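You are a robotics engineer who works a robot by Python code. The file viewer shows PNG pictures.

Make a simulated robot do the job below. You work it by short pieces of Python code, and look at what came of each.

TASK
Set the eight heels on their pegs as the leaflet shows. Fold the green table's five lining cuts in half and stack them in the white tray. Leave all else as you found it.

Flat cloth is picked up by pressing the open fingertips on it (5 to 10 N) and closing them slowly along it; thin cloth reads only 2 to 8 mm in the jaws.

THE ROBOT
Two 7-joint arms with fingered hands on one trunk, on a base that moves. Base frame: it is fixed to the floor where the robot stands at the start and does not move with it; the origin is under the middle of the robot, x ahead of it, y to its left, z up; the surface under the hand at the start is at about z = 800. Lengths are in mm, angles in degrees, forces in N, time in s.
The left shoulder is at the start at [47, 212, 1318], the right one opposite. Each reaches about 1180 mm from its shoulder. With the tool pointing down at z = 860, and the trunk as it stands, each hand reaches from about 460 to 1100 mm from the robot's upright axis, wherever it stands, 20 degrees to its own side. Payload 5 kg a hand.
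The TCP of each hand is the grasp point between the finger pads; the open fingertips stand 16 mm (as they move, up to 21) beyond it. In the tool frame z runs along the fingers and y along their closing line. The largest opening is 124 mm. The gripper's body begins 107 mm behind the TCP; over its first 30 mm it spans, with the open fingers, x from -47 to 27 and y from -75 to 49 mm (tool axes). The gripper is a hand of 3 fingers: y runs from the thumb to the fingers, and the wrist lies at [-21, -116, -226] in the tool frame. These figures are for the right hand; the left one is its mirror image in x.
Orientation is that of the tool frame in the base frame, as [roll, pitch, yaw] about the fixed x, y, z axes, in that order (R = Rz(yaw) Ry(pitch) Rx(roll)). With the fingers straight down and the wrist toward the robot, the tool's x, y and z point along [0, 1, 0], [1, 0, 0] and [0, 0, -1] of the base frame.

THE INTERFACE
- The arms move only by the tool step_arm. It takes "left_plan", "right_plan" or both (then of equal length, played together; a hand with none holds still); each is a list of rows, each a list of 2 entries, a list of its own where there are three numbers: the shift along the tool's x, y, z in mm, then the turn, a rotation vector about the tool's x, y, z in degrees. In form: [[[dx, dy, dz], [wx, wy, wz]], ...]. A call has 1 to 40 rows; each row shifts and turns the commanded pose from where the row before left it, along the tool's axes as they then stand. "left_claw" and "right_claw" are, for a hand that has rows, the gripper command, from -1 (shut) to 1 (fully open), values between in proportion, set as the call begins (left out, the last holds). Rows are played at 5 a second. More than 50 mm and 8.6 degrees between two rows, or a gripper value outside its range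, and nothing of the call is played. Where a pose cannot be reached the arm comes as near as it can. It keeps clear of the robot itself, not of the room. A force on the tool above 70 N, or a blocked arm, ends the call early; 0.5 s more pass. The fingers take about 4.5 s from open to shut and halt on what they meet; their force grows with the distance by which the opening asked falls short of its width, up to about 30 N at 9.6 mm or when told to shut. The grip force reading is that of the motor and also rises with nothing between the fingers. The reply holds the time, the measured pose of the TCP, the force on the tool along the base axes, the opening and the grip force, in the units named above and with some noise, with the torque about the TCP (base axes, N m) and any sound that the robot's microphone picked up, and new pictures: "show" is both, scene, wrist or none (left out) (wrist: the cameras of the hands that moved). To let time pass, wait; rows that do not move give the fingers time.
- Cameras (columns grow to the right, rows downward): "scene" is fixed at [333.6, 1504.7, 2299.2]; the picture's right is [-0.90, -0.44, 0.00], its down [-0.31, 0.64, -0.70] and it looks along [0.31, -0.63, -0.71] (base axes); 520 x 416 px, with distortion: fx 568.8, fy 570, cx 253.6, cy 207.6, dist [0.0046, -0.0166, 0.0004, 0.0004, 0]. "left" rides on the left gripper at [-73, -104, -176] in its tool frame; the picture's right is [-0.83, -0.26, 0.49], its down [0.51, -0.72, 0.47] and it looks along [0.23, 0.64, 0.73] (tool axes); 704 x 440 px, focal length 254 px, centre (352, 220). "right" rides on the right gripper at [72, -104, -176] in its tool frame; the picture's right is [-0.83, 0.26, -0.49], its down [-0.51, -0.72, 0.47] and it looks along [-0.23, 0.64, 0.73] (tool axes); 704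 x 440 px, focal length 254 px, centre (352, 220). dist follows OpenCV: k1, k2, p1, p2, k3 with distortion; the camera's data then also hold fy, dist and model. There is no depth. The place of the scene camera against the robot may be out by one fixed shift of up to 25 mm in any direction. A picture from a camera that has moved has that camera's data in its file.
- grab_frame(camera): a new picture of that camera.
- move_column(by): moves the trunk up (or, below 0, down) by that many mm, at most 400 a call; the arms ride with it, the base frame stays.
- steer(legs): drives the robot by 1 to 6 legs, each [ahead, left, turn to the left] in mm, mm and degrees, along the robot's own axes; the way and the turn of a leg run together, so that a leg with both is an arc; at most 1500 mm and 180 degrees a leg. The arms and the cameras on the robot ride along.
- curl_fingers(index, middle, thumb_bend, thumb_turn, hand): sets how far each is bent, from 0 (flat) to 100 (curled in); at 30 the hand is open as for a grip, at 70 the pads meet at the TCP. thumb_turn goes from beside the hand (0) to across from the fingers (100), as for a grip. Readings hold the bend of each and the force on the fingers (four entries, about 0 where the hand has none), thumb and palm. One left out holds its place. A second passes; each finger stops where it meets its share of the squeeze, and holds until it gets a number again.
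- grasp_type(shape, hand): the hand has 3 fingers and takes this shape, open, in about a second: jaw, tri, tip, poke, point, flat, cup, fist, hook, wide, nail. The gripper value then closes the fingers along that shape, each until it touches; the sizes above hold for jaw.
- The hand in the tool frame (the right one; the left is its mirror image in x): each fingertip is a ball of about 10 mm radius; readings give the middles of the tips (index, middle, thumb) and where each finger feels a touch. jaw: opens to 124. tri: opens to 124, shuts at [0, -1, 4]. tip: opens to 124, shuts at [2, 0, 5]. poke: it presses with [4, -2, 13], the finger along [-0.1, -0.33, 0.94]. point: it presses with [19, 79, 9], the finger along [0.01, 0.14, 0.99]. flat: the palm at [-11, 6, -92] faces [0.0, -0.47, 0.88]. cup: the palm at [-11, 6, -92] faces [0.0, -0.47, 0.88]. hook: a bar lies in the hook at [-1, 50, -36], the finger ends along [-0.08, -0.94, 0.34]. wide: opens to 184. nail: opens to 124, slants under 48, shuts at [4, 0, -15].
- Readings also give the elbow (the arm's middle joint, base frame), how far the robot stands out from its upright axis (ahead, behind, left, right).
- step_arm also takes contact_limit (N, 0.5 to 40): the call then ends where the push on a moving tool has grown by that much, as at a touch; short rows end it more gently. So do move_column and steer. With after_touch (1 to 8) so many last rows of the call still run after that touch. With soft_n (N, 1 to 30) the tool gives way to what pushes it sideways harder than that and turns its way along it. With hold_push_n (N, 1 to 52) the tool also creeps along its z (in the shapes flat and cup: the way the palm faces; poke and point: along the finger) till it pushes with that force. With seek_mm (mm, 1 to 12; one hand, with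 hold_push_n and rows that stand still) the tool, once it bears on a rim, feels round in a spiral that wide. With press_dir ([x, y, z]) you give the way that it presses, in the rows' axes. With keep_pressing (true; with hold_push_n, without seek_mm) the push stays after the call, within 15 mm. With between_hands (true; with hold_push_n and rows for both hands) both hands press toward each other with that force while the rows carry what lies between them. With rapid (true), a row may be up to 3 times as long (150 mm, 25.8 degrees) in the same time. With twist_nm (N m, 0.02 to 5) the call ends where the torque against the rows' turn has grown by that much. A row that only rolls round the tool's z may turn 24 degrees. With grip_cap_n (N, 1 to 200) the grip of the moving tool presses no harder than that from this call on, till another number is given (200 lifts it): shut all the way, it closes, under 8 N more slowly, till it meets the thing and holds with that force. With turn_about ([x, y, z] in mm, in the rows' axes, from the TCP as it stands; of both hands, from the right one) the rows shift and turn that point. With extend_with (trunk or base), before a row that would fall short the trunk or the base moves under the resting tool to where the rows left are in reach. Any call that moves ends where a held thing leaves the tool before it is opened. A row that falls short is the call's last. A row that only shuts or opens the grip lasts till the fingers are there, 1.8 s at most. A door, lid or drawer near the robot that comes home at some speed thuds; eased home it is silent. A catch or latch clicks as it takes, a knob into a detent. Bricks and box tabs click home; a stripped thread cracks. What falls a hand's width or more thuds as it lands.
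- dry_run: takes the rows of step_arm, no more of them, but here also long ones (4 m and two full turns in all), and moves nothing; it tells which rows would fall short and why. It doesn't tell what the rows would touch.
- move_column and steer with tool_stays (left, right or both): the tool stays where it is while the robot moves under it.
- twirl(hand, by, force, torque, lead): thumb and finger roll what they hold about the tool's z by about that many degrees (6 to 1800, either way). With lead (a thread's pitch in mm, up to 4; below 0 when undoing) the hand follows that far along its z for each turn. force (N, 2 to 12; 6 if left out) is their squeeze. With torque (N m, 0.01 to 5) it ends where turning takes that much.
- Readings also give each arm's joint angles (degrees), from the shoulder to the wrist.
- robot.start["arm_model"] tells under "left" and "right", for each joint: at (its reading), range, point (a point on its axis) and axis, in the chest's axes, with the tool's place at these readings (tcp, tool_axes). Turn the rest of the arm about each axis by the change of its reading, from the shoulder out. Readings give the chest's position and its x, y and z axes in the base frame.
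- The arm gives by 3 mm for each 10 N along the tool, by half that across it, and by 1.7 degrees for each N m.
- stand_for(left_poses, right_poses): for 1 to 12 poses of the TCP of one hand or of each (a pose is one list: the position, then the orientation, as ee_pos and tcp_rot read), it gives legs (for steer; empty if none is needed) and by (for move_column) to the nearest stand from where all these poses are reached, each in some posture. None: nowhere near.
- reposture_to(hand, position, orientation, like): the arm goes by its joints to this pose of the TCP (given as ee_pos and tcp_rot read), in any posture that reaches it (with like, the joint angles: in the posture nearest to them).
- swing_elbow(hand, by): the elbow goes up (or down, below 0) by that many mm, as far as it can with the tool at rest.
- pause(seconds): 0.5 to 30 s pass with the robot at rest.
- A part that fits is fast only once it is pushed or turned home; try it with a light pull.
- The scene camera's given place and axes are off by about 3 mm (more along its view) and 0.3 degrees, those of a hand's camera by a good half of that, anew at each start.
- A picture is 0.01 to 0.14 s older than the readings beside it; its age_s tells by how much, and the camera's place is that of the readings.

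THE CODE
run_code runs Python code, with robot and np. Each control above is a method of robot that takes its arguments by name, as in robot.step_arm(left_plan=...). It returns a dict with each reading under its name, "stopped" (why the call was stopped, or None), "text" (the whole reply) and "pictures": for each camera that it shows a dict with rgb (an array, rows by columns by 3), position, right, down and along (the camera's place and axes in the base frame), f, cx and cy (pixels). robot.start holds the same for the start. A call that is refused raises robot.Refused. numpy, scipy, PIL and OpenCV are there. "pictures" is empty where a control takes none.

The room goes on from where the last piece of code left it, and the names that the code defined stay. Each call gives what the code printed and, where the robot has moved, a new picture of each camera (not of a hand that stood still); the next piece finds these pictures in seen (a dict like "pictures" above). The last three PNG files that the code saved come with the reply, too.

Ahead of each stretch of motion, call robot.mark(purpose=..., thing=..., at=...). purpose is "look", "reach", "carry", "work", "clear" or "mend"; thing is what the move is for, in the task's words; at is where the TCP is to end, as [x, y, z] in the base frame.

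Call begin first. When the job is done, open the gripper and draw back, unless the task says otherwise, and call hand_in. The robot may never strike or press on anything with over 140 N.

Request:
begin()

```text
The code runs in /workdir/runs/start0.
t: 0.0
left_ee_pos: [450.7, 392.2, 1034.9]
left_tcp_rot: [-179.7, 0.4, 89.7]
left_contact_force: [0.0, 0.0, 0.0]
left_torque: [0.0, 0.0, 0.0]
left_finger_gap: 123.5
left_gripper_force: 0.1
left_shape: jaw
left_bend: [30.0, 30.0, 30.0, 97.0]
left_finger forces: [0.0, 0.0, 0.0, 0.0, 0.0, 0.0]
left_fingertips: [[-9.5, 71.4, 3.4], [15.4, 71.1, 5.1], [0.1, -72.1, 3.0]]
left_joint angles: [2.4, 52.4, 26.4, 143.4, 51.8, -89.4, 28.4]
left_elbow: [-1.0, 601.0, 1041.1]
right_ee_pos: [598.5, -18.1, 957.6]
right_tcp_rot: [-179.5, 0.0, 90.1]
right_contact_force: [0.0, 0.0, 0.0]
right_torque: [0.0, 0.0, 0.0]
right_finger_gap: 123.8
right_gripper_force: 0.1
right_shape: jaw
right_bend: [30.0, 30.0, 30.0, 97.0]
right_finger forces: [0.0, 0.0, 0.0, 0.0, 0.0, 0.0]
right_fingertips: [[8.7, 71.1, 4.5], [-16.0, 72.5, 4.8], [-0.3, -71.9, 2.4]]
right_joint angles: [44.3, 15.1, -36.2, 125.1, 5.7, -107.1, 40.1]
right_elbow: [274.0, -316.0, 909.1]
trunk travel left (down, up): [-504.0, 59.0]
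robot x, y, heading: [-1.2, 3.7, -0.1]
stands out: [700.0, 260.0, 700.0, 400.0]
chest position: [28.0, 0.2, 1324.8]
chest axes: [[0.9464, 0.0, -0.3229], [0.0, 1.0, 0.0], [0.3229, 0.0, 0.9464]]
at 0 s; pictures: scene, right, left
```

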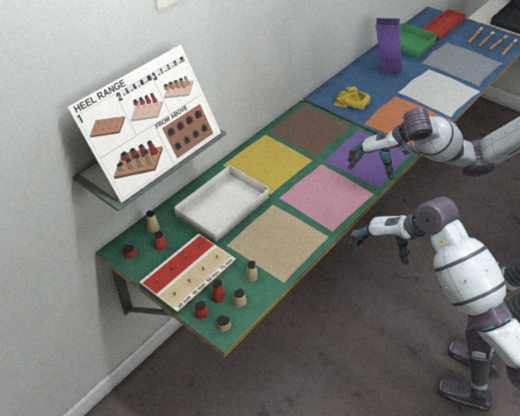

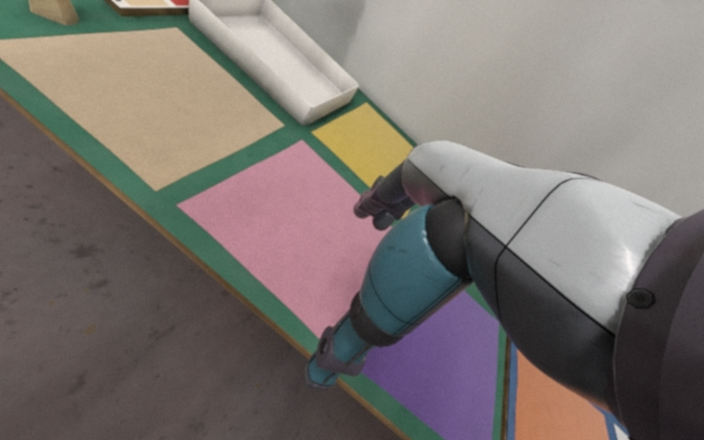

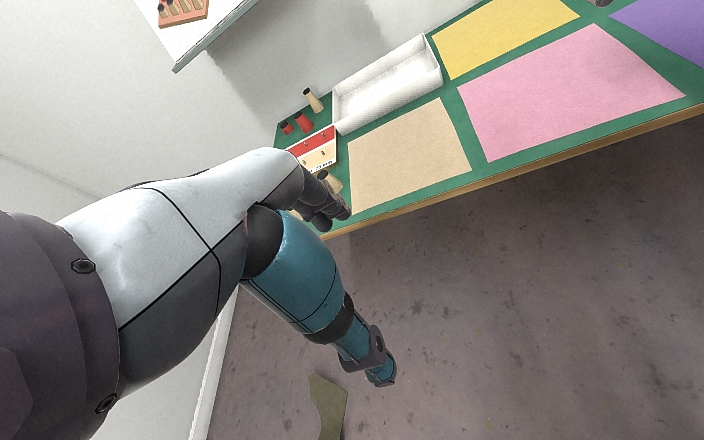

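```python
from PIL import Image
import cv2, json
P=robot.start['pictures']
for k,v in P.items():
    print(k,{a:(b if a!='rgb' else b.shape) for a,b in v.items()})
print({k:v for k,v in robot.start.items() if k not in('pictures','text')})
s=P['scene']['rgb']
def crop(rgb,x0,y0,x1,y1,z,name):
    im=Image.fromarray(rgb[y0:y1,x0:x1]).resize(((x1-x0)*z,(y1-y0)*z),Image.LANCZOS); im.save(name)
# average several frames to lower grain
fr=[robot.grab_frame(camera='scene') for i in range(12)]
print(fr[0].keys())
```

```text
scene {'position': array([ 333.6, 1504.7, 2299.2]), 'right': array([-0.8976, -0.4407,  0.    ]), 'down': array([-0.3143,  0.6403, -0.7009]), 'along': array([ 0.3089, -0.6292, -0.7133]), 'f': 568.8, 'cx': 253.6, 'cy': 207.6, 'fy': 570.0, 'dist': array([ 0.0046, -0.0166,  0.0004,  0.0004,  0.    ]), 'model': 'radial', 'age_s': 0.096, 'rgb': (416, 520, 3)}
right {'position': array([ 495.4,   54.3, 1133.6]), 'right': array([ 0.2695, -0.8293,  0.4894]), 'down': array([-0.7243, -0.5095, -0.4645]), 'along': array([ 0.6346, -0.2294, -0.7381]), 'f': 254.4, 'cx': 352.0, 'cy': 220.0, 'age_s': 0.021, 'rgb': (440, 704, 3)}
left {'position': array([ 347.8,  321.9, 1213.5]), 'right': array([-0.2674, -0.8326, -0.485 ]), 'down': array([-0.7232,  0.506 , -0.47  ]), 'along': array([ 0.6367,  0.2251, -0.7375]), 'f': 254.4, 'cx': 352.0, 'cy': 220.0, 'age_s': 0.044, 'rgb': (440, 704, 3)}
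{'stopped': None, 't': 0.0, 'left_ee_pos': [450.7, 392.2, 1034.9], 'left_tcp_rot': [-179.7, 0.4, 89.7], 'left_contact_force': [0.0, 0.0, 0.0], 'left_torque': [0.0, 0.0, 0.0], 'left_finger_gap': 123.5, 'left_gripper_force': 0.1, 'left_shape': 'jaw', 'left_bend': [30.0, 30.0, 30.0, 97.0], 'left_finger forces': [0.0, 0.0, 0.0, 0.0, 0.0, 0.0], 'left_fingertips': [[-9.5, 71.4, 3.4], [15.4, 71.1, 5.1], [0.1, -72.1, 3.0]], 'left_joint angles': [2.4, 52.4, 26.4, 143.4, 51.8, -89.4, 28.4], 'left_elbow': [-1.0, 601.0, 1041.1], 'right_ee_pos': [598.5, -18.1, 957.6], 'right_tcp_rot': [-179.5, 0.0, 90.1], 'right_contact_force': [0.0, 0.0, 0.0], 'right_torque': [0.0, 0.0, 0.0], 'right_finger_gap': 123.8, 'right_gripper_force': 0.1, 'right_shape': 'jaw', 'right_bend': [30.0, 30.0, 30.0, 97.0], 'right_finger forces': [0.0, 0.0, 0.0, 0.0, 0.0, 0.0], 'right_fingertips': [[8.7, 71.1, 4.5], [-16.0, 72.5, 4.8], [-0.3, -71.9, 2.4]], 'right_joint angles': [44.3, 15.1, -36.2, 125.1, 5.7, -107.1, 40.1], 'right_elbow': [274.0, -316.0, 909.1], 'trunk travel left (down, up)': [-504.0, 59.0], 'robot x, y, heading': [-1.2, 3.7, -0.1], 'stands out': [700.0, 260.0, 700.0, 400.0], 'chest position': [28.0, 0.2, 1324.8], 'chest axes': [[0.9464, 0.0, -0.3229], [0.0, 1.0, 0.0], [0.3229, 0.0, 0.9464]], 'arm_model': {'left': {'at': [2.41, 52.42, 26.38, 143.43, 51.83, -89.39, 28.4], 'range': [[-66.0, 170.0], [-23.0, 147.0], [-147.0, 147.0], [2.0, 144.0], [-164.0, 164.0], [-115.0, 115.0], [-172.0, 172.0]], 'point': [[20.0, 127.9, 0.0], [20.0, 211.7, 0.0], [23.7, 325.5, -87.5], [63.9, 600.6, -277.5], [161.0, 558.3, -177.4], [312.3, 415.6, 39.3], [357.7, 415.2, 8.1]], 'axis': [[0.0, -1.0, 0.0], [0.9991, 0.0, 0.0421], [-0.0256, -0.7925, 0.6093], [0.4738, -0.5463, -0.6907], [-0.5039, 0.475, -0.7214], [-0.275, -0.88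, -0.3873], [-0.8241, 0.0083, 0.5664]], 'slides': [False, False, False, False, False, False, False], 'tcp': [493.5, 392.2, -137.7], 'tool_axes': [[0.0064, 1.0, -0.0053], [0.9483, -0.0044, 0.3173], [0.3173, -0.0071, -0.9483]]}, 'right': {'at': [44.35, 15.07, -36.18, 125.05, 5.67, -107.13, 40.06], 'range': [[-66.0, 170.0], [-23.0, 147.0], [-147.0, 147.0], [2.0, 144.0], [-164.0, 164.0], [-115.0, 115.0], [-172.0, 172.0]], 'point': [[20.0, -128.0, 0.0], [20.0, -211.7, 0.0], [116.9, -249.1, -99.1], [367.5, -315.7, -314.0], [425.8, -224.5, -216.3], [477.7, -39.5, 14.5], [523.0, -39.5, -16.8]], 'axis': [[0.0, -1.0, 0.0], [-0.7151, 0.0, -0.699], [0.6749, -0.2601, -0.6905], [0.2754, -0.7794, 0.5627], [0.1728, 0.616, 0.7686], [0.3674, -0.7643, 0.5299], [0.8224, 0.0009, -0.5689]], 'slides': [False, False, False, False, False, False, False], 'tcp': [658.5, -18.0, -163.2], 'tool_axes': [[-0.0017, 1.0, -0.0008], [0.9493, 0.0018, 0.3145], [0.3145, -0.0002, -0.9493]]}}}
dict_keys(['stopped', 'text', 'taken', 'pictures'])
at 0 s; pictures: none, as the robot has not moved
```

```python
def avg(cam,n=12):
    fr=[robot.grab_frame(camera=cam)['pictures'][cam] for i in range(n)]
    d=dict(fr[-1]); d['rgb']=np.mean([f['rgb'].astype(float) for f in fr],0).round().astype(np.uint8)
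    return d
S0=avg('scene',24)
L0=avg('left',8); R0=avg('right',8)
crop(S0['rgb'],60,35,235,215,6,'a.png')
crop(S0['rgb'],90,195,280,360,6,'b.png')
crop(S0['rgb'],150,70,440,300,4,'c.png')
```

```text
at 0 s; pictures: a.png, b.png, c.png
```

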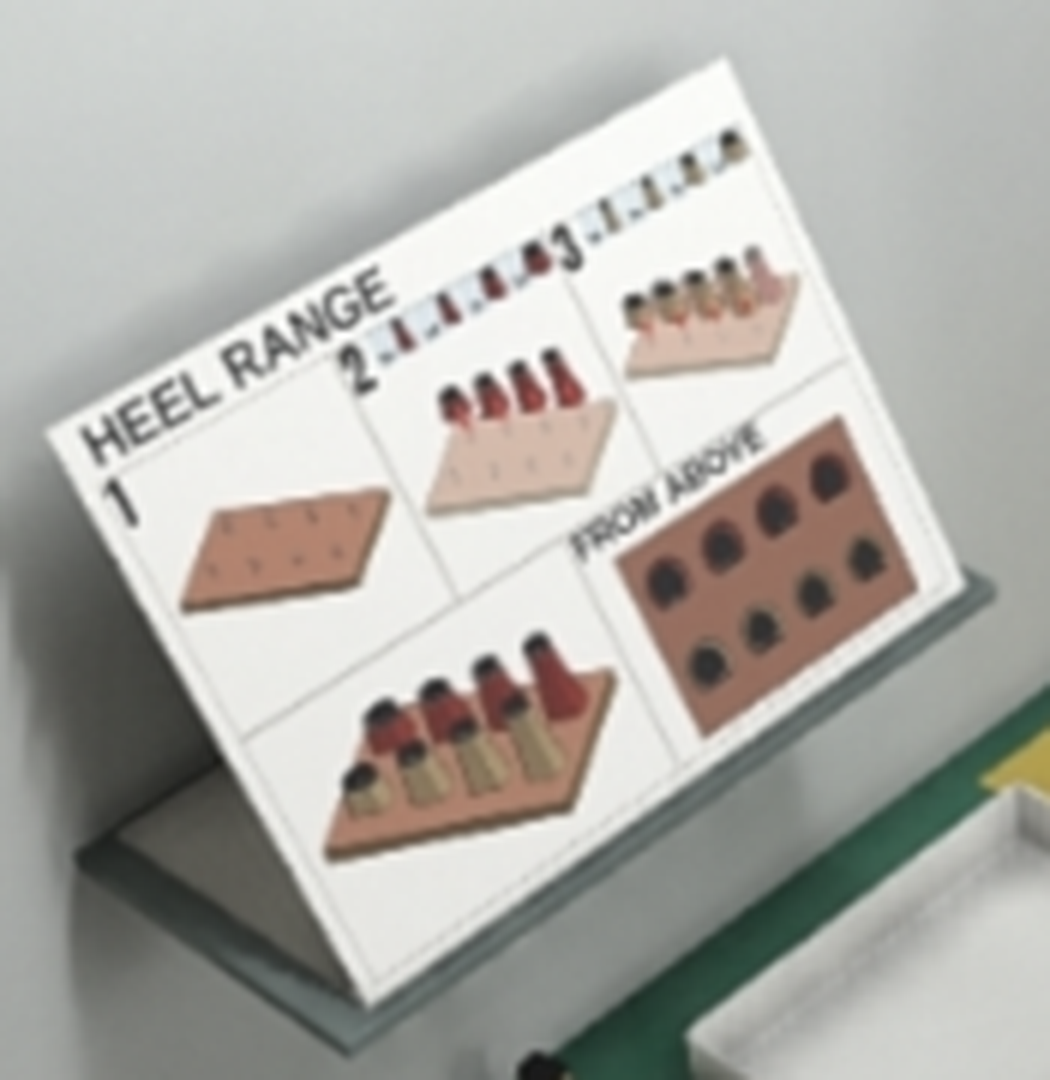

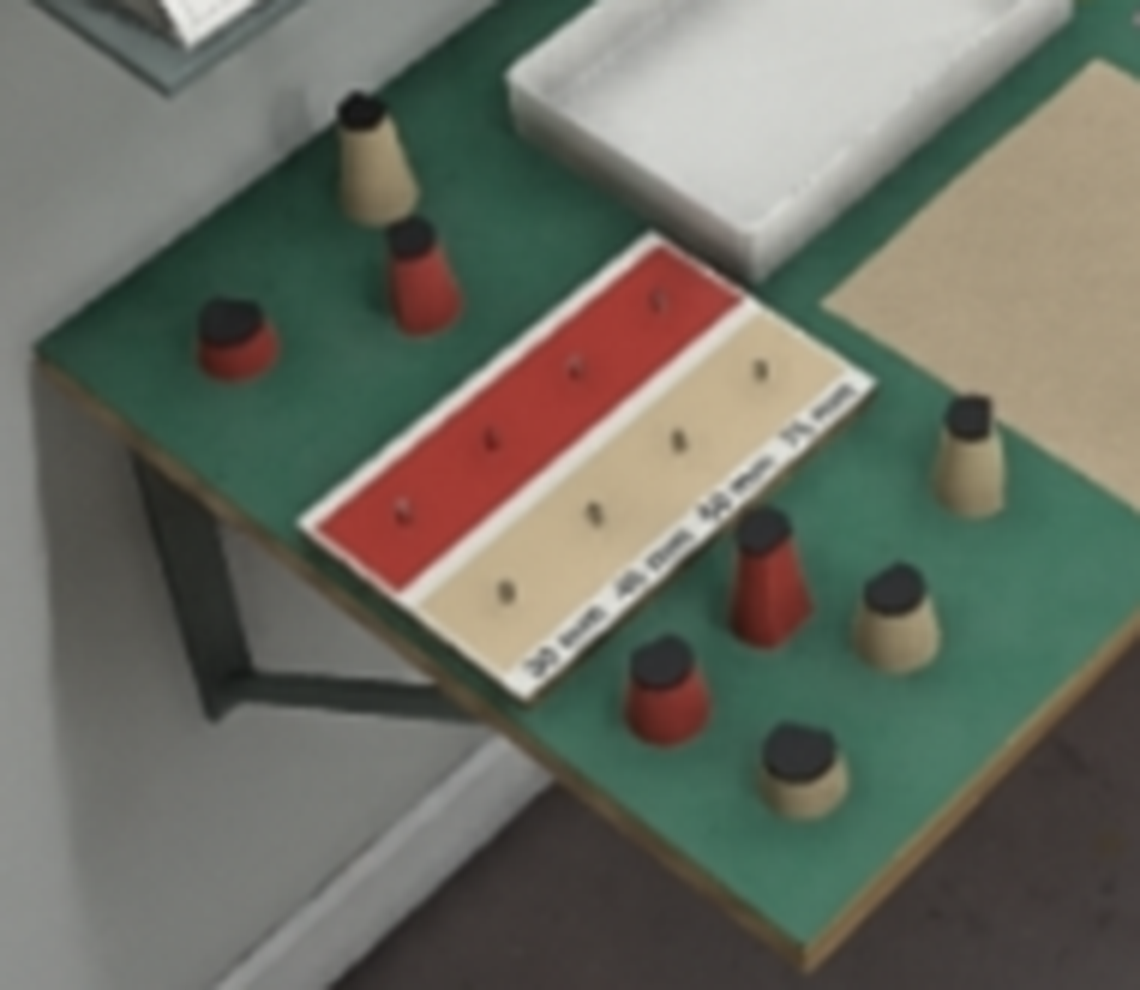

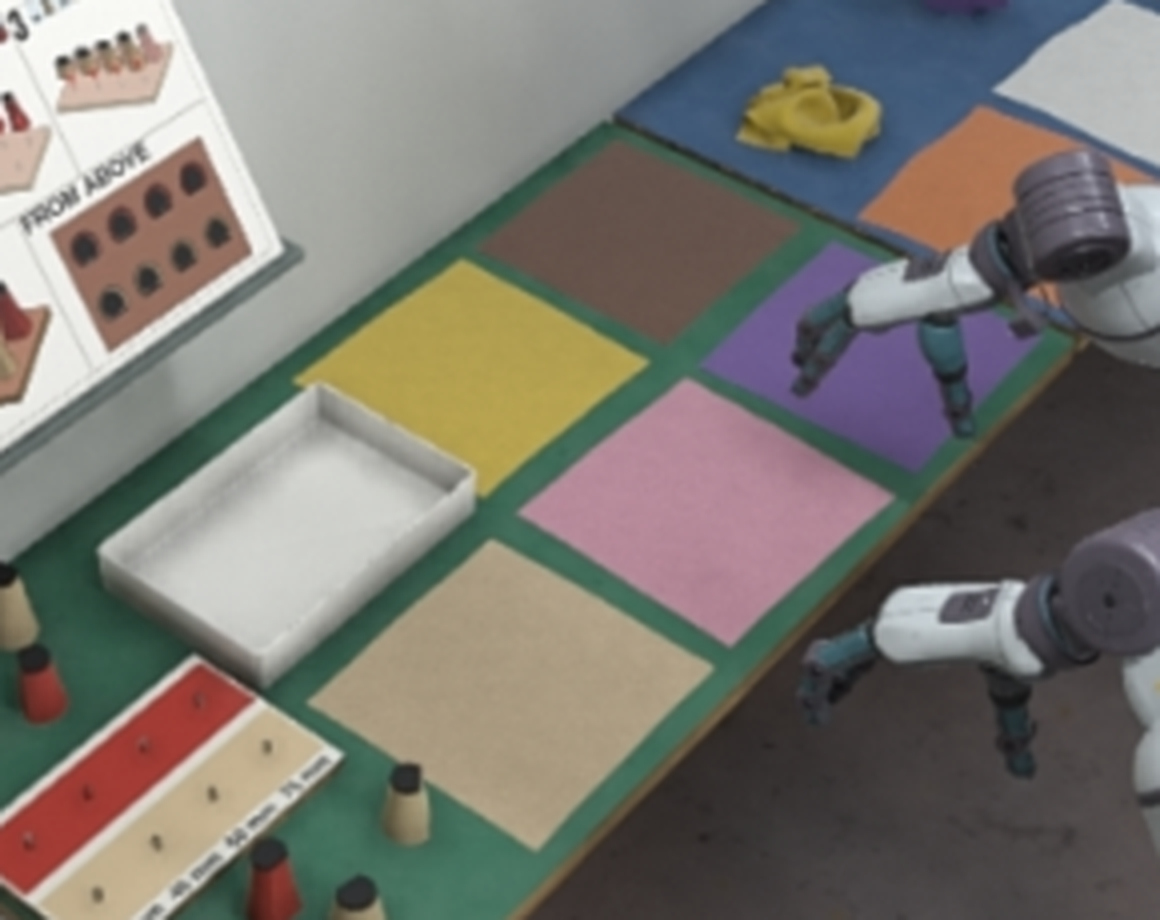

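```python
from scipy.spatial.transform import Rotation as Rot
def ray(c,u,v):
    if 'dist' in c and c.get('dist') is not None:
        K=np.array([[c['f'],0,c['cx']],[0,c.get('fy',c['f']),c['cy']],[0,0,1]])
        x,y=cv2.undistortPoints(np.array([[[u,v]]],float),K,np.array(c['dist']))[0,0]
    else:
        x,y=(u-c['cx'])/c['f'],(v-c['cy'])/c['f']
    d=x*np.array(c['right'])+y*np.array(c['down'])+np.array(c['along'])
    return d/np.linalg.norm(d)
def hit(c,u,v,z):
    d=ray(c,u,v);p=np.array(c['position'],float);return p+d*(z-p[2])/d[2]
def proj(c,X):
    X=np.asarray(X,float);D=X-np.array(c['position'])
    zz=D@np.array(c['along']); zz=np.where(zz>1,zz,np.nan)
    x=D@np.array(c['right'])/zz;y=D@np.array(c['down'])/zz
    if 'dist' in c and c.get('dist') is not None:
        k1,k2,p1,p2,k3=c['dist'];r2=x*x+y*y;f=1+k1*r2+k2*r2**2+k3*r2**3
        x,y=x*f+2*p1*x*y+p2*(r2+2*x*x),y*f+p1*(r2+2*y*y)+2*p2*x*y
    return np.stack([c['f']*x+c['cx'],c.get('fy',c['f'])*y+c['cy']],-1)
def top(c,x0,x1,y0,y1,z,s,name=None,grid=50):
    # picture: up = +x, left = +y
    xs=np.arange(x1,x0,-1/s);ys=np.arange(y1,y0,-1/s)
    X,Y=np.meshgrid(xs,ys,indexing='ij')
    uv=np.nan_to_num(proj(c,np.stack([X,Y,np.full_like(X,z)],-1)),nan=-10).astype(np.float32)
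    im=cv2.remap(c['rgb'],uv[...,0],uv[...,1],cv2.INTER_CUBIC)
    raw=im.copy()
    if grid:
        ov=im.copy()
        for x in np.arange(np.ceil(x0/grid)*grid,x1,grid):
            r=int(round((x1-x)*s));cv2.line(ov,(0,r),(im.shape[1],r),(0,255,255),1)
        for y in np.arange(np.ceil(y0/grid)*grid,y1,grid):
            r=int(round((y1-y)*s));cv2.line(ov,(r,0),(r,im.shape[0]),(0,255,255),1)
        im=cv2.addWeighted(ov,.3,im,.7,0)
        for x in np.arange(np.ceil(x0/grid)*grid,x1,grid):
            r=int(round((x1-x)*s));cv2.putText(im,str(int(x)),(2,r-2),0,.4,(0,0,255),1)
        for y in np.arange(np.ceil(y0/grid)*grid,y1,grid):
            r=int(round((y1-y)*s));cv2.putText(im,str(int(y)),(r+2,12),0,.4,(0,0,255),1)
    if name: Image.fromarray(im).save(name)
    return raw
top(S0,450,1350,-500,1050,800,0.9,'a.png',100)
src=np.float32([[60+47/6,35+428/6],[60+726/6,35+55/6],[60+968/6,35+587/6],[60+367/6,35+1008/6]])-0.5
H=cv2.getPerspectiveTransform(src,np.float32([[0,0],[1200,0],[1200,900],[0,900]]))
Image.fromarray(cv2.warpPerspective(S0['rgb'],H,(1200,900),flags=cv2.INTER_LANCZOS4)).save('b.png')
top(L0,450,1350,-500,1050,800,0.9,'c.png',100)
```

```text
at 0 s; pictures: a.png, b.png, c.png
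```

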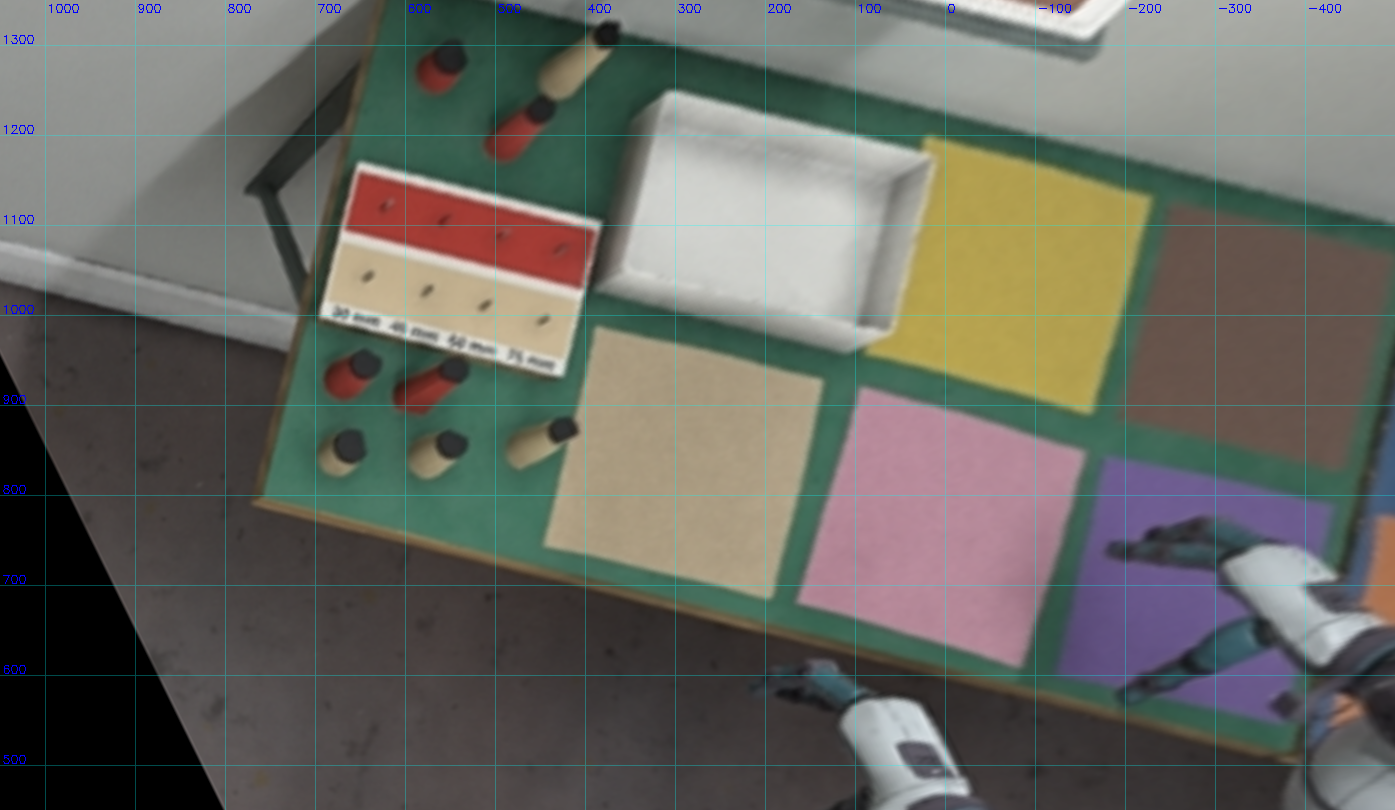

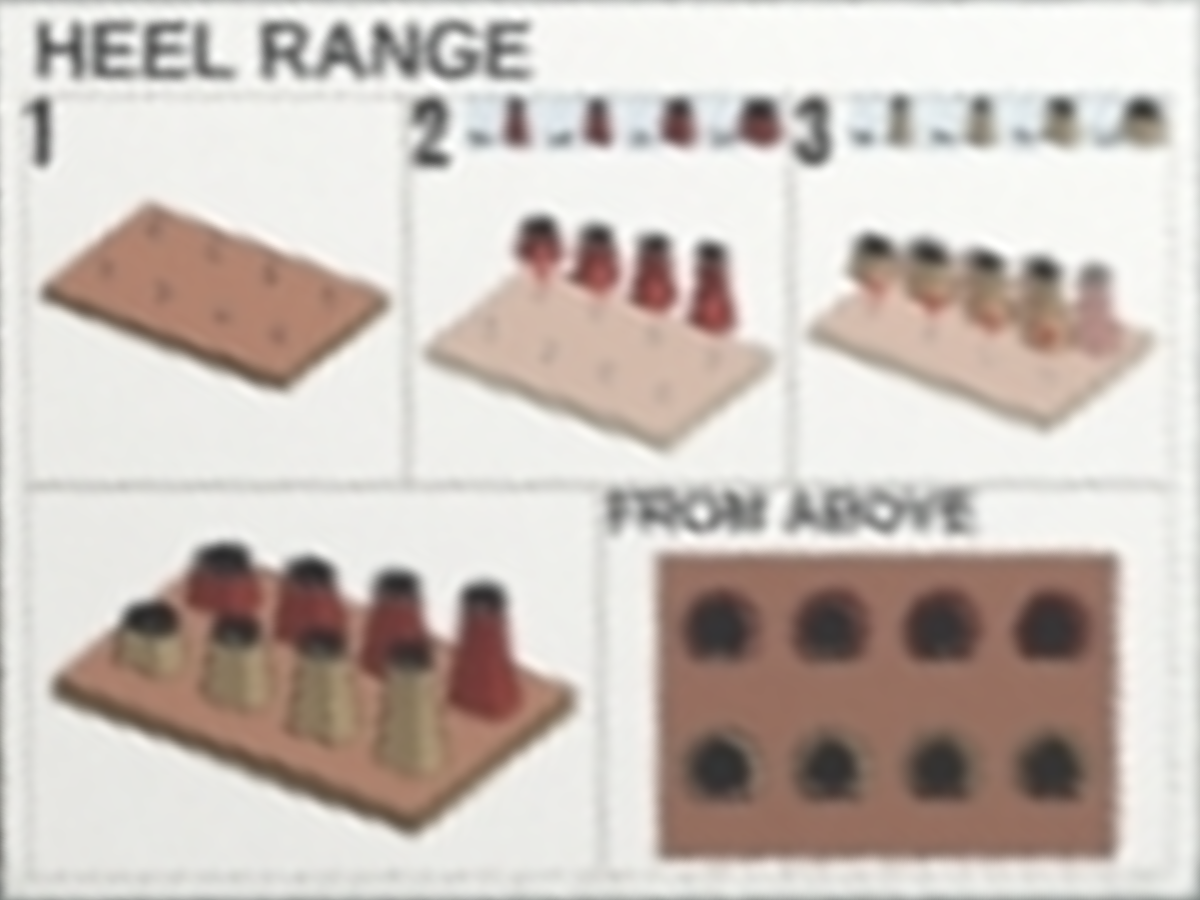

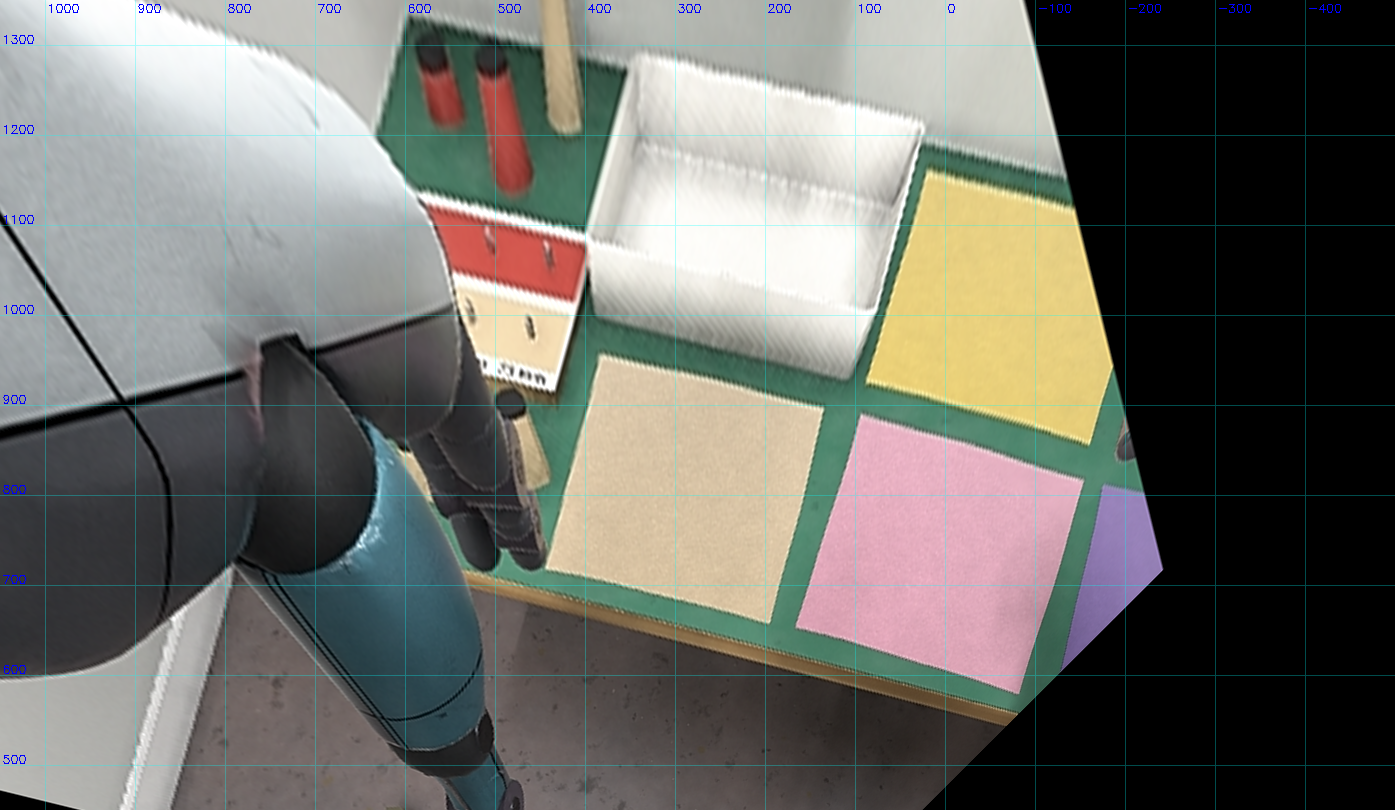

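```python
top(R0,450,1350,-500,1050,800,0.9,'a.png',100)
crop(L0['rgb'],250,0,704,260,3,'b.png')
crop(R0['rgb'],0,0,520,440,2,'c.png')
```

```text
at 0 s; pictures: a.png, b.png, c.png
```

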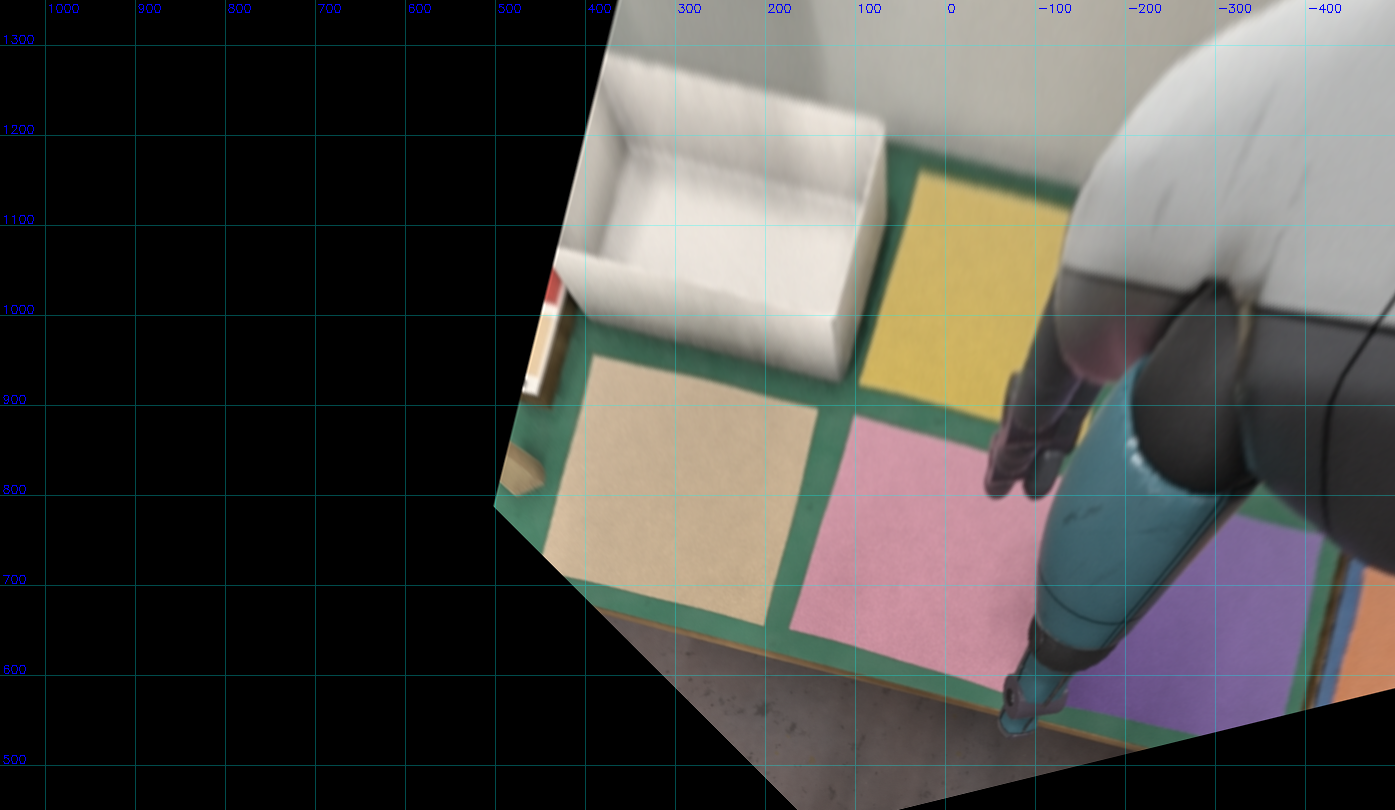

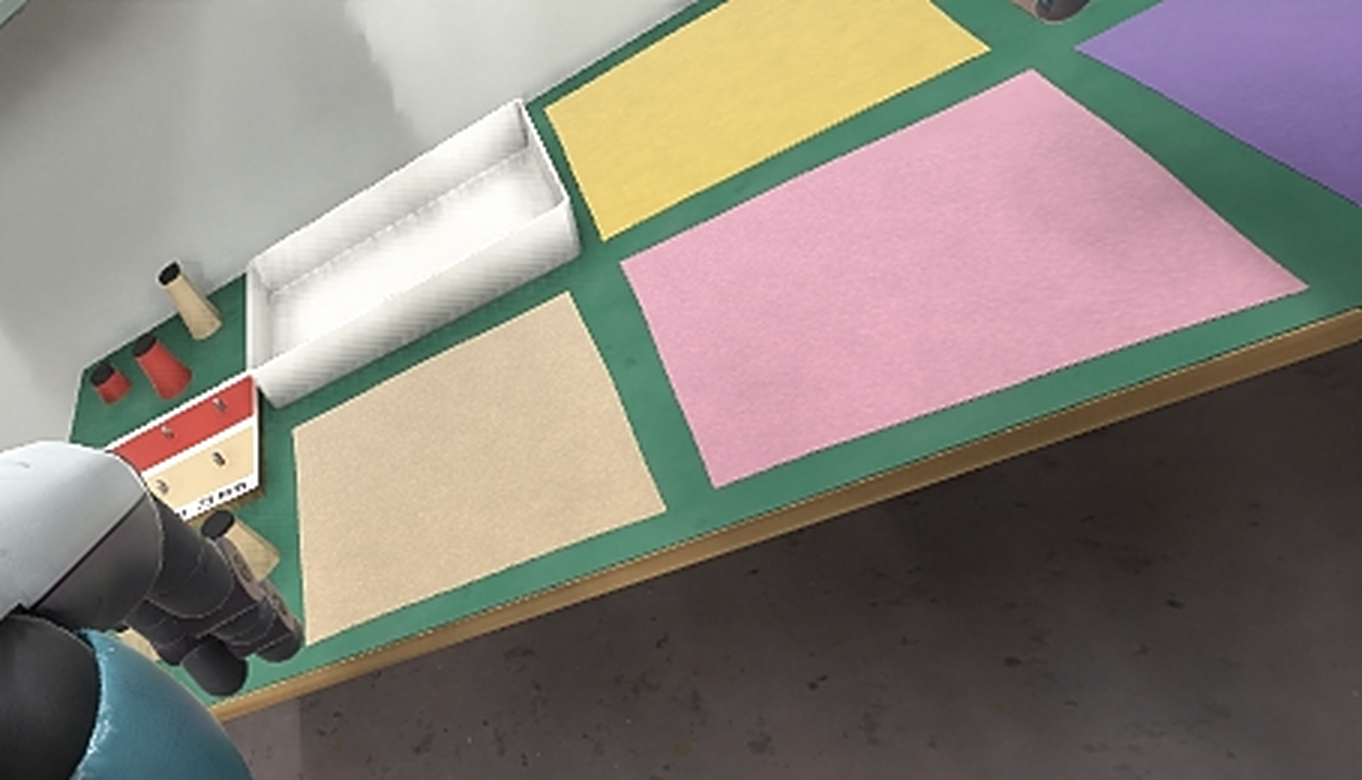

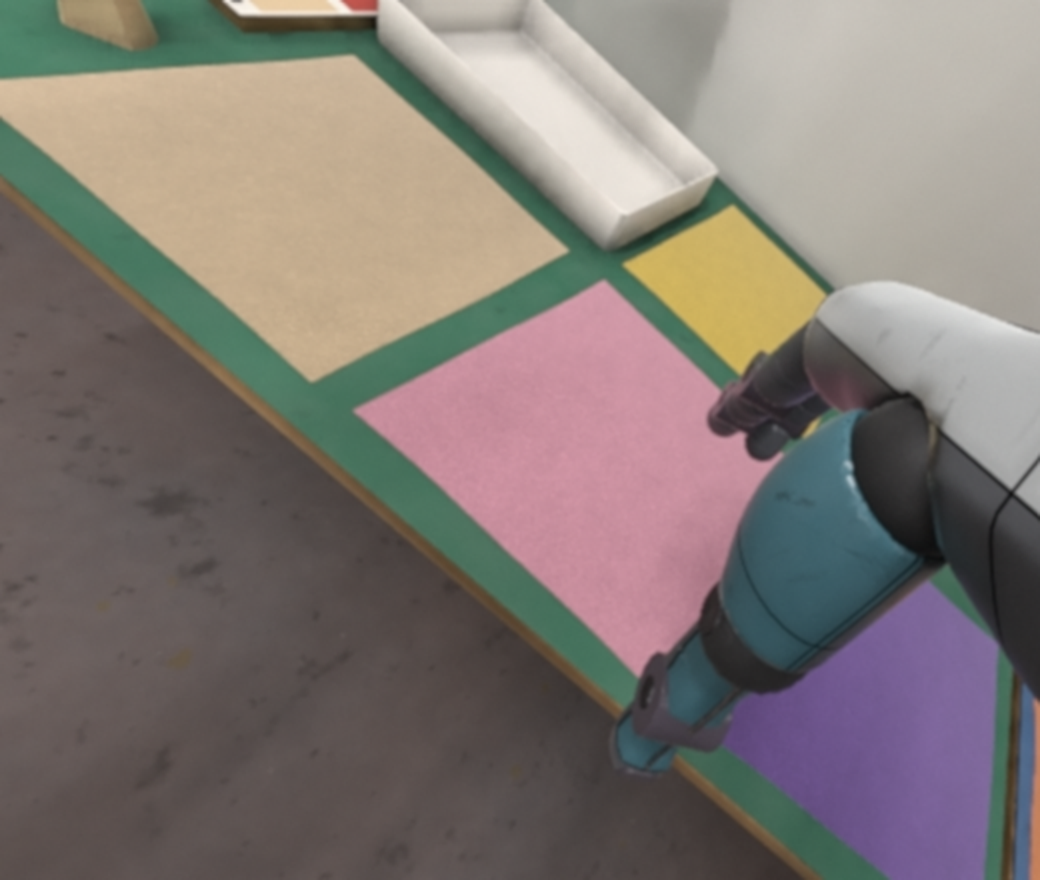

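```python
from scipy.optimize import least_squares
def px(u,v,x0,y0,z): return (x0+(u+.5)/z-.5,y0+(v+.5)/z-.5)
oL={'tFL':(294,430),'tFR':(568,292),'tNR':(666,510),'tNL':(306,642),'pFL':(621,263),'pFR':(1033,69),'pNR':(1308,287),'pNL':(715,488),'yFL':(544,108),'yNL':(603,240),'yNR':(991,48),'uFL':(1075,48)}
oL={k:px(*v,250,0,3) for k,v in oL.items()}
oR={'tFL':(355,55),'tFR':(570,251),'tNR':(312,381),'pFL':(605,280),'pNL':(353,411),'yNL':(622,264),'yFL':(733,206)}
oR={k:px(*v,0,0,2) for k,v in oR.items()}
oS={'tFL':(306,703),'tFR':(493,539),'tNR':(714,667),'tNL':(536,850),'pFL':(518,513),'pFR':(687,378),'pNR':(894,497),'pNL':(730,646),'yFL':(293,380),'yFR':(464,259),'yNR':(650,362),'yNL':(483,497),'uFL':(699,368),'uFR':(833,240),'uNL':(917,471),'bFL':(478,248),'bFR':(617,140),'bNR':(803,228),'bNL':(667,345)}
oS={k:px(*v,150,70,4) for k,v in oS.items()}
def adj(c,d,w):
    c=dict(c);Rr=Rot.from_rotvec(np.radians(w)).as_matrix()
    c['position']=np.array(c['position'])+d
    for k in('right','down','along'): c[k]=Rr@np.array(c[k])
    return c
keys=list(oL)
def res(p):
    z=p[0];cS=adj(S0,p[1:4],p[4:7]);cL=adj(L0,p[7:10],p[10:13]);cR=adj(R0,p[13:16],p[16:19]);r=[]
    for i,k in enumerate(keys):
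        X=[p[19+2*i],p[20+2*i],z]
        for c,o in((cS,oS),(cL,oL),(cR,oR)):
            if k in o: r+=list((proj(c,X)-o[k])/0.4)
    r+=list(p[1:4]/15)+list(p[4:7]/.3)+list(p[7:10]/3)+list(p[10:13]/.3)+list(p[13:16]/3)+list(p[16:19]/.3)+[(z-800)/10]
    return np.array(r)
p0=np.r_[800,np.zeros(18),np.concatenate([hit(L0,*oL[k],800)[:2] for k in keys])]
sol=least_squares(res,p0);print(np.round(sol.x[:19],2),np.sqrt(np.mean(sol.fun**2)))
SC_d,SC_w=sol.x[1:4],sol.x[4:7];ZT=sol.x[0]
def fixS(c): return adj(c,SC_d,SC_w)
S=fixS(S0)
for k in oS: print(k,np.round(hit(S,*oS[k],ZT),1))
top(S,700,1350,350,800,ZT,2,'a.png',50)
```

```text
[ 8.0165e+02 -8.8700e+00 -2.6500e+00 -7.9300e+00  4.0000e-02  1.4000e-01
 -4.6000e-01 -1.1600e+00  1.1900e+00  1.7000e-01  2.7000e-01 -3.1000e-01
  2.7000e-01  1.5100e+00 -1.0800e+00 -0.0000e+00 -9.0000e-02 -3.4000e-01
  8.0000e-02] 0.5405660602650969
tFL [961.1 390.8 801.7]
tFR [897.9 140.2 801.7]
tNR [659.5 199.3 801.7]
tNL [720.2 448.4 801.7]
pFL [891.   99.  801.7]
pFR [ 817.2 -147.7  801.7]
pNR [581.9 -74.2 801.7]
pNL [655.4 170.  801.7]
yFL [1167.1   24.9  801.7]
yFR [1095.2 -222.5  801.7]
yNR [ 859.1 -154.2  801.7]
yNL [929.2  93.8 801.7]
uFL [ 811.9 -167.   801.7]
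uFR [ 757.2 -421.7  801.7]
uNL [ 572.8 -117.8  801.7]
bFL [1089.7 -245.7  801.7]
bFR [1030.8 -488.9  801.7]
bNR [ 792.5 -427.5  801.7]
bNL [ 853.3 -185.9  801.7]
at 0 s; pictures: a.png
```

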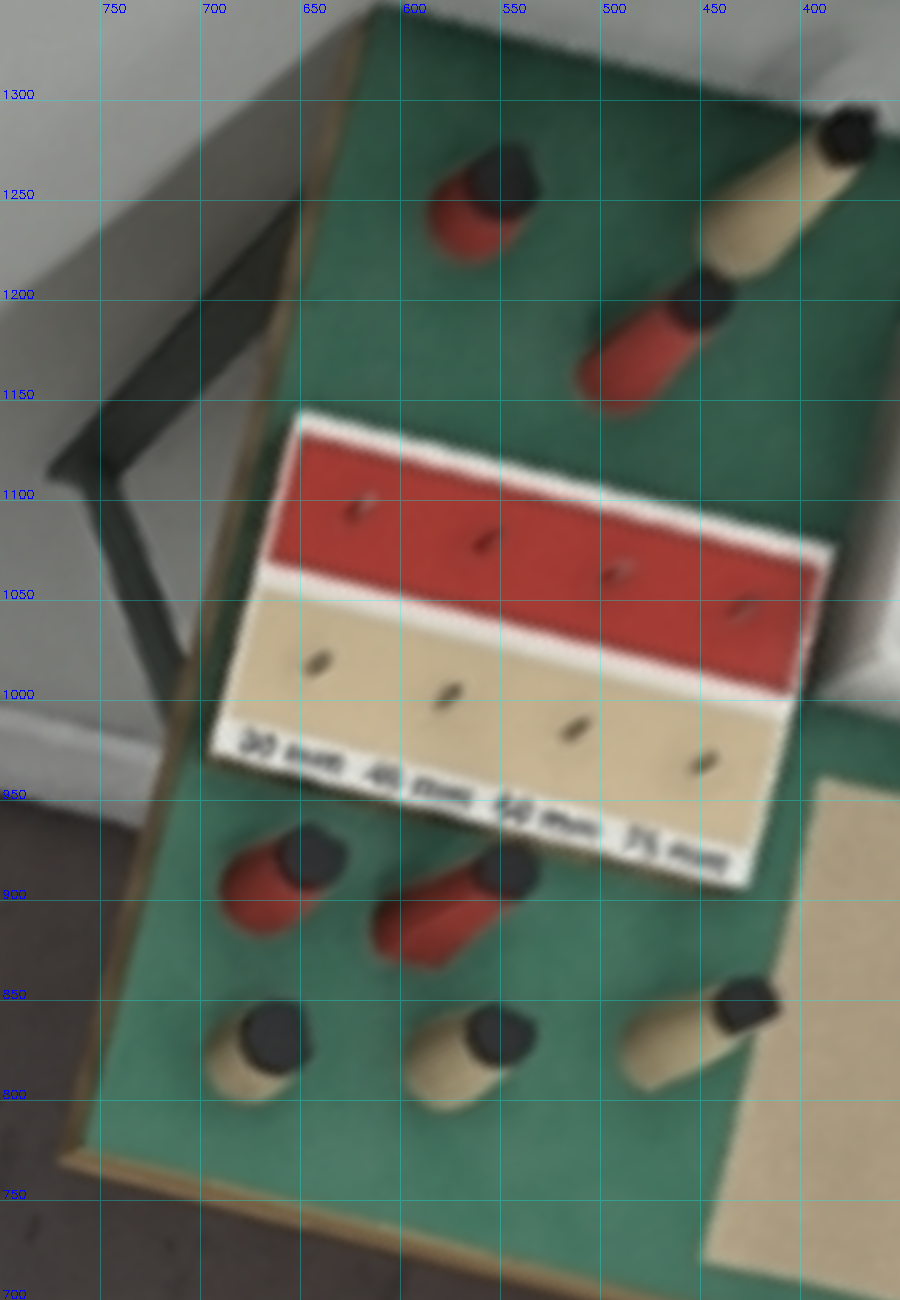

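```python
LC=adj(L0,sol.x[7:10],sol.x[10:13]);RC=adj(R0,sol.x[13:16],sol.x[16:19])
def tri(obs):
    A=np.zeros((3,3));b=np.zeros(3)
    for c,(u,v) in obs:
        d=ray(c,u,v);M=np.eye(3)-np.outer(d,d);A+=M;b+=M@np.array(c['position'])
    X=np.linalg.solve(A,b)
    return X,[round(float(np.linalg.norm(proj(c,X)-np.array(o))),2) for c,o in obs]
e0=hit(S,*px(805,958,90,195,6),ZT);e1=hit(S,*px(1083,338,150,70,4),ZT);e2=hit(S,*px(38,350,90,195,6),ZT);e3=hit(S,*px(611,121,150,70,4),ZT)
print(e0,e1,e2,e3)
print(np.degrees(np.arctan2(*(e0-e1)[:2])),np.degrees(np.arctan2(*(e2-e3)[:2])),np.degrees(np.arctan2((e2-e0)[1],(e2-e0)[0])))
TH=np.radians(-14.0)
U=np.array([np.cos(TH),np.sin(TH),0]);V=np.array([-np.sin(TH),np.cos(TH),0]);Z=np.array([0,0,1.])
RT=np.stack([U,V,Z],1)
def T(X): return np.asarray(X,float)@RT
def B(u,v=None,z=None):
    if v is None: return np.asarray(u,float)@RT.T
    return u*U+v*V+z*Z
for e in(e0,e1,e2,e3):print(T(e).round())
for k in oS: print(k,np.round(T(hit(S,*oS[k],ZT)),1))
X,r=tri([(S,px(350,1052,60,35,6)),(LC,(175,72))]);print('shelf corner',T(X).round(),r)
for p in[(75,857),(995,590)]: print(T(hit(S,*px(*p,60,35,6),X[2])).round())
# tray rim
for nm,s,l in[('NL',(263,655),(252,372)),('NR',(474,470),(568,200)),('FR',(317,383),(519,99)),('FL',(99,551),(247,265))]:
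    X,r=tri([(S,px(*s,150,70,4)),(LC,px(*l,250,0,3))]);print('tray',nm,T(X).round(),r)
X,r=tri([(S,px(876,381,90,195,6)),(LC,px(258,484,250,0,3))]);print('board NR',T(X).round(1),r)
X,r=tri([(S,px(651,231,90,195,6)),(LC,px(256,371,250,0,3))]);print('board FR',T(X).round(1),r)
crop(L0['rgb'],120,0,270,90,7,'a.png')
crop(L0['rgb'],260,75,360,225,8,'b.png')
print(T(hit(LC,312,376,0)),T(hit(LC,330,439,0)))
```

```text
[773.53274436 764.28092443 801.65000113] [ 479.23252426 -378.90058366  801.65000113] [1343.96023051  613.0123707   801.65000113] [1050.62255859 -519.57410593  801.65000113]
14.436721010274315 14.520429798333195 -14.85210647808253
[566. 929. 802.]
[ 557. -252.  802.]
[1156.  920.  802.]
[1145. -250.  802.]
tFL [838.  611.7 801.7]
tFR [837.3 353.2 801.7]
tNR [591.7 352.9 801.7]
tNL [590.4 609.3 801.7]
pFL [840.5 311.6 801.7]
pFR [828.7  54.4 801.7]
pNR [582.5  68.8 801.7]
pNL [594.8 323.5 801.7]
yFL [1126.5  306.5  801.7]
yFR [1116.5   49.1  801.7]
yNR [870.9  58.2 801.7]
yNL [878.9 315.8 801.7]
uFL [828.1  34.4 801.7]
uFR [ 836.7 -226.   801.7]
uNL [584.3  24.3 801.7]
bFL [1116.8   25.2  801.7]
bFR [1118.5 -224.9  801.7]
bNR [ 872.4 -223.1  801.7]
bNL [872.9  26.1 801.7]
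shelf corner [ 960.  918. 1138.] [0.14, 0.17]
[1170.  916. 1138.]
[ 959.  462. 1138.]
tray NL [874. 624. 850.] [0.3, 0.4]
tray NR [877. 333. 849.] [0.14, 0.26]
tray FR [1071.  331.  847.] [0.14, 0.24]
tray FL [1067.  628.  849.] [0.29, 0.35]
board NR [769.  641.3 814.9] [0.07, 0.1]
board FR [940.9 641.7 812.9] [0.81, 0.98]
[ 345.21321378 1308.20764663    0.        ] [ 103.36929993 1200.56403284    0.        ]
at 0 s; pictures: a.png, b.png
```

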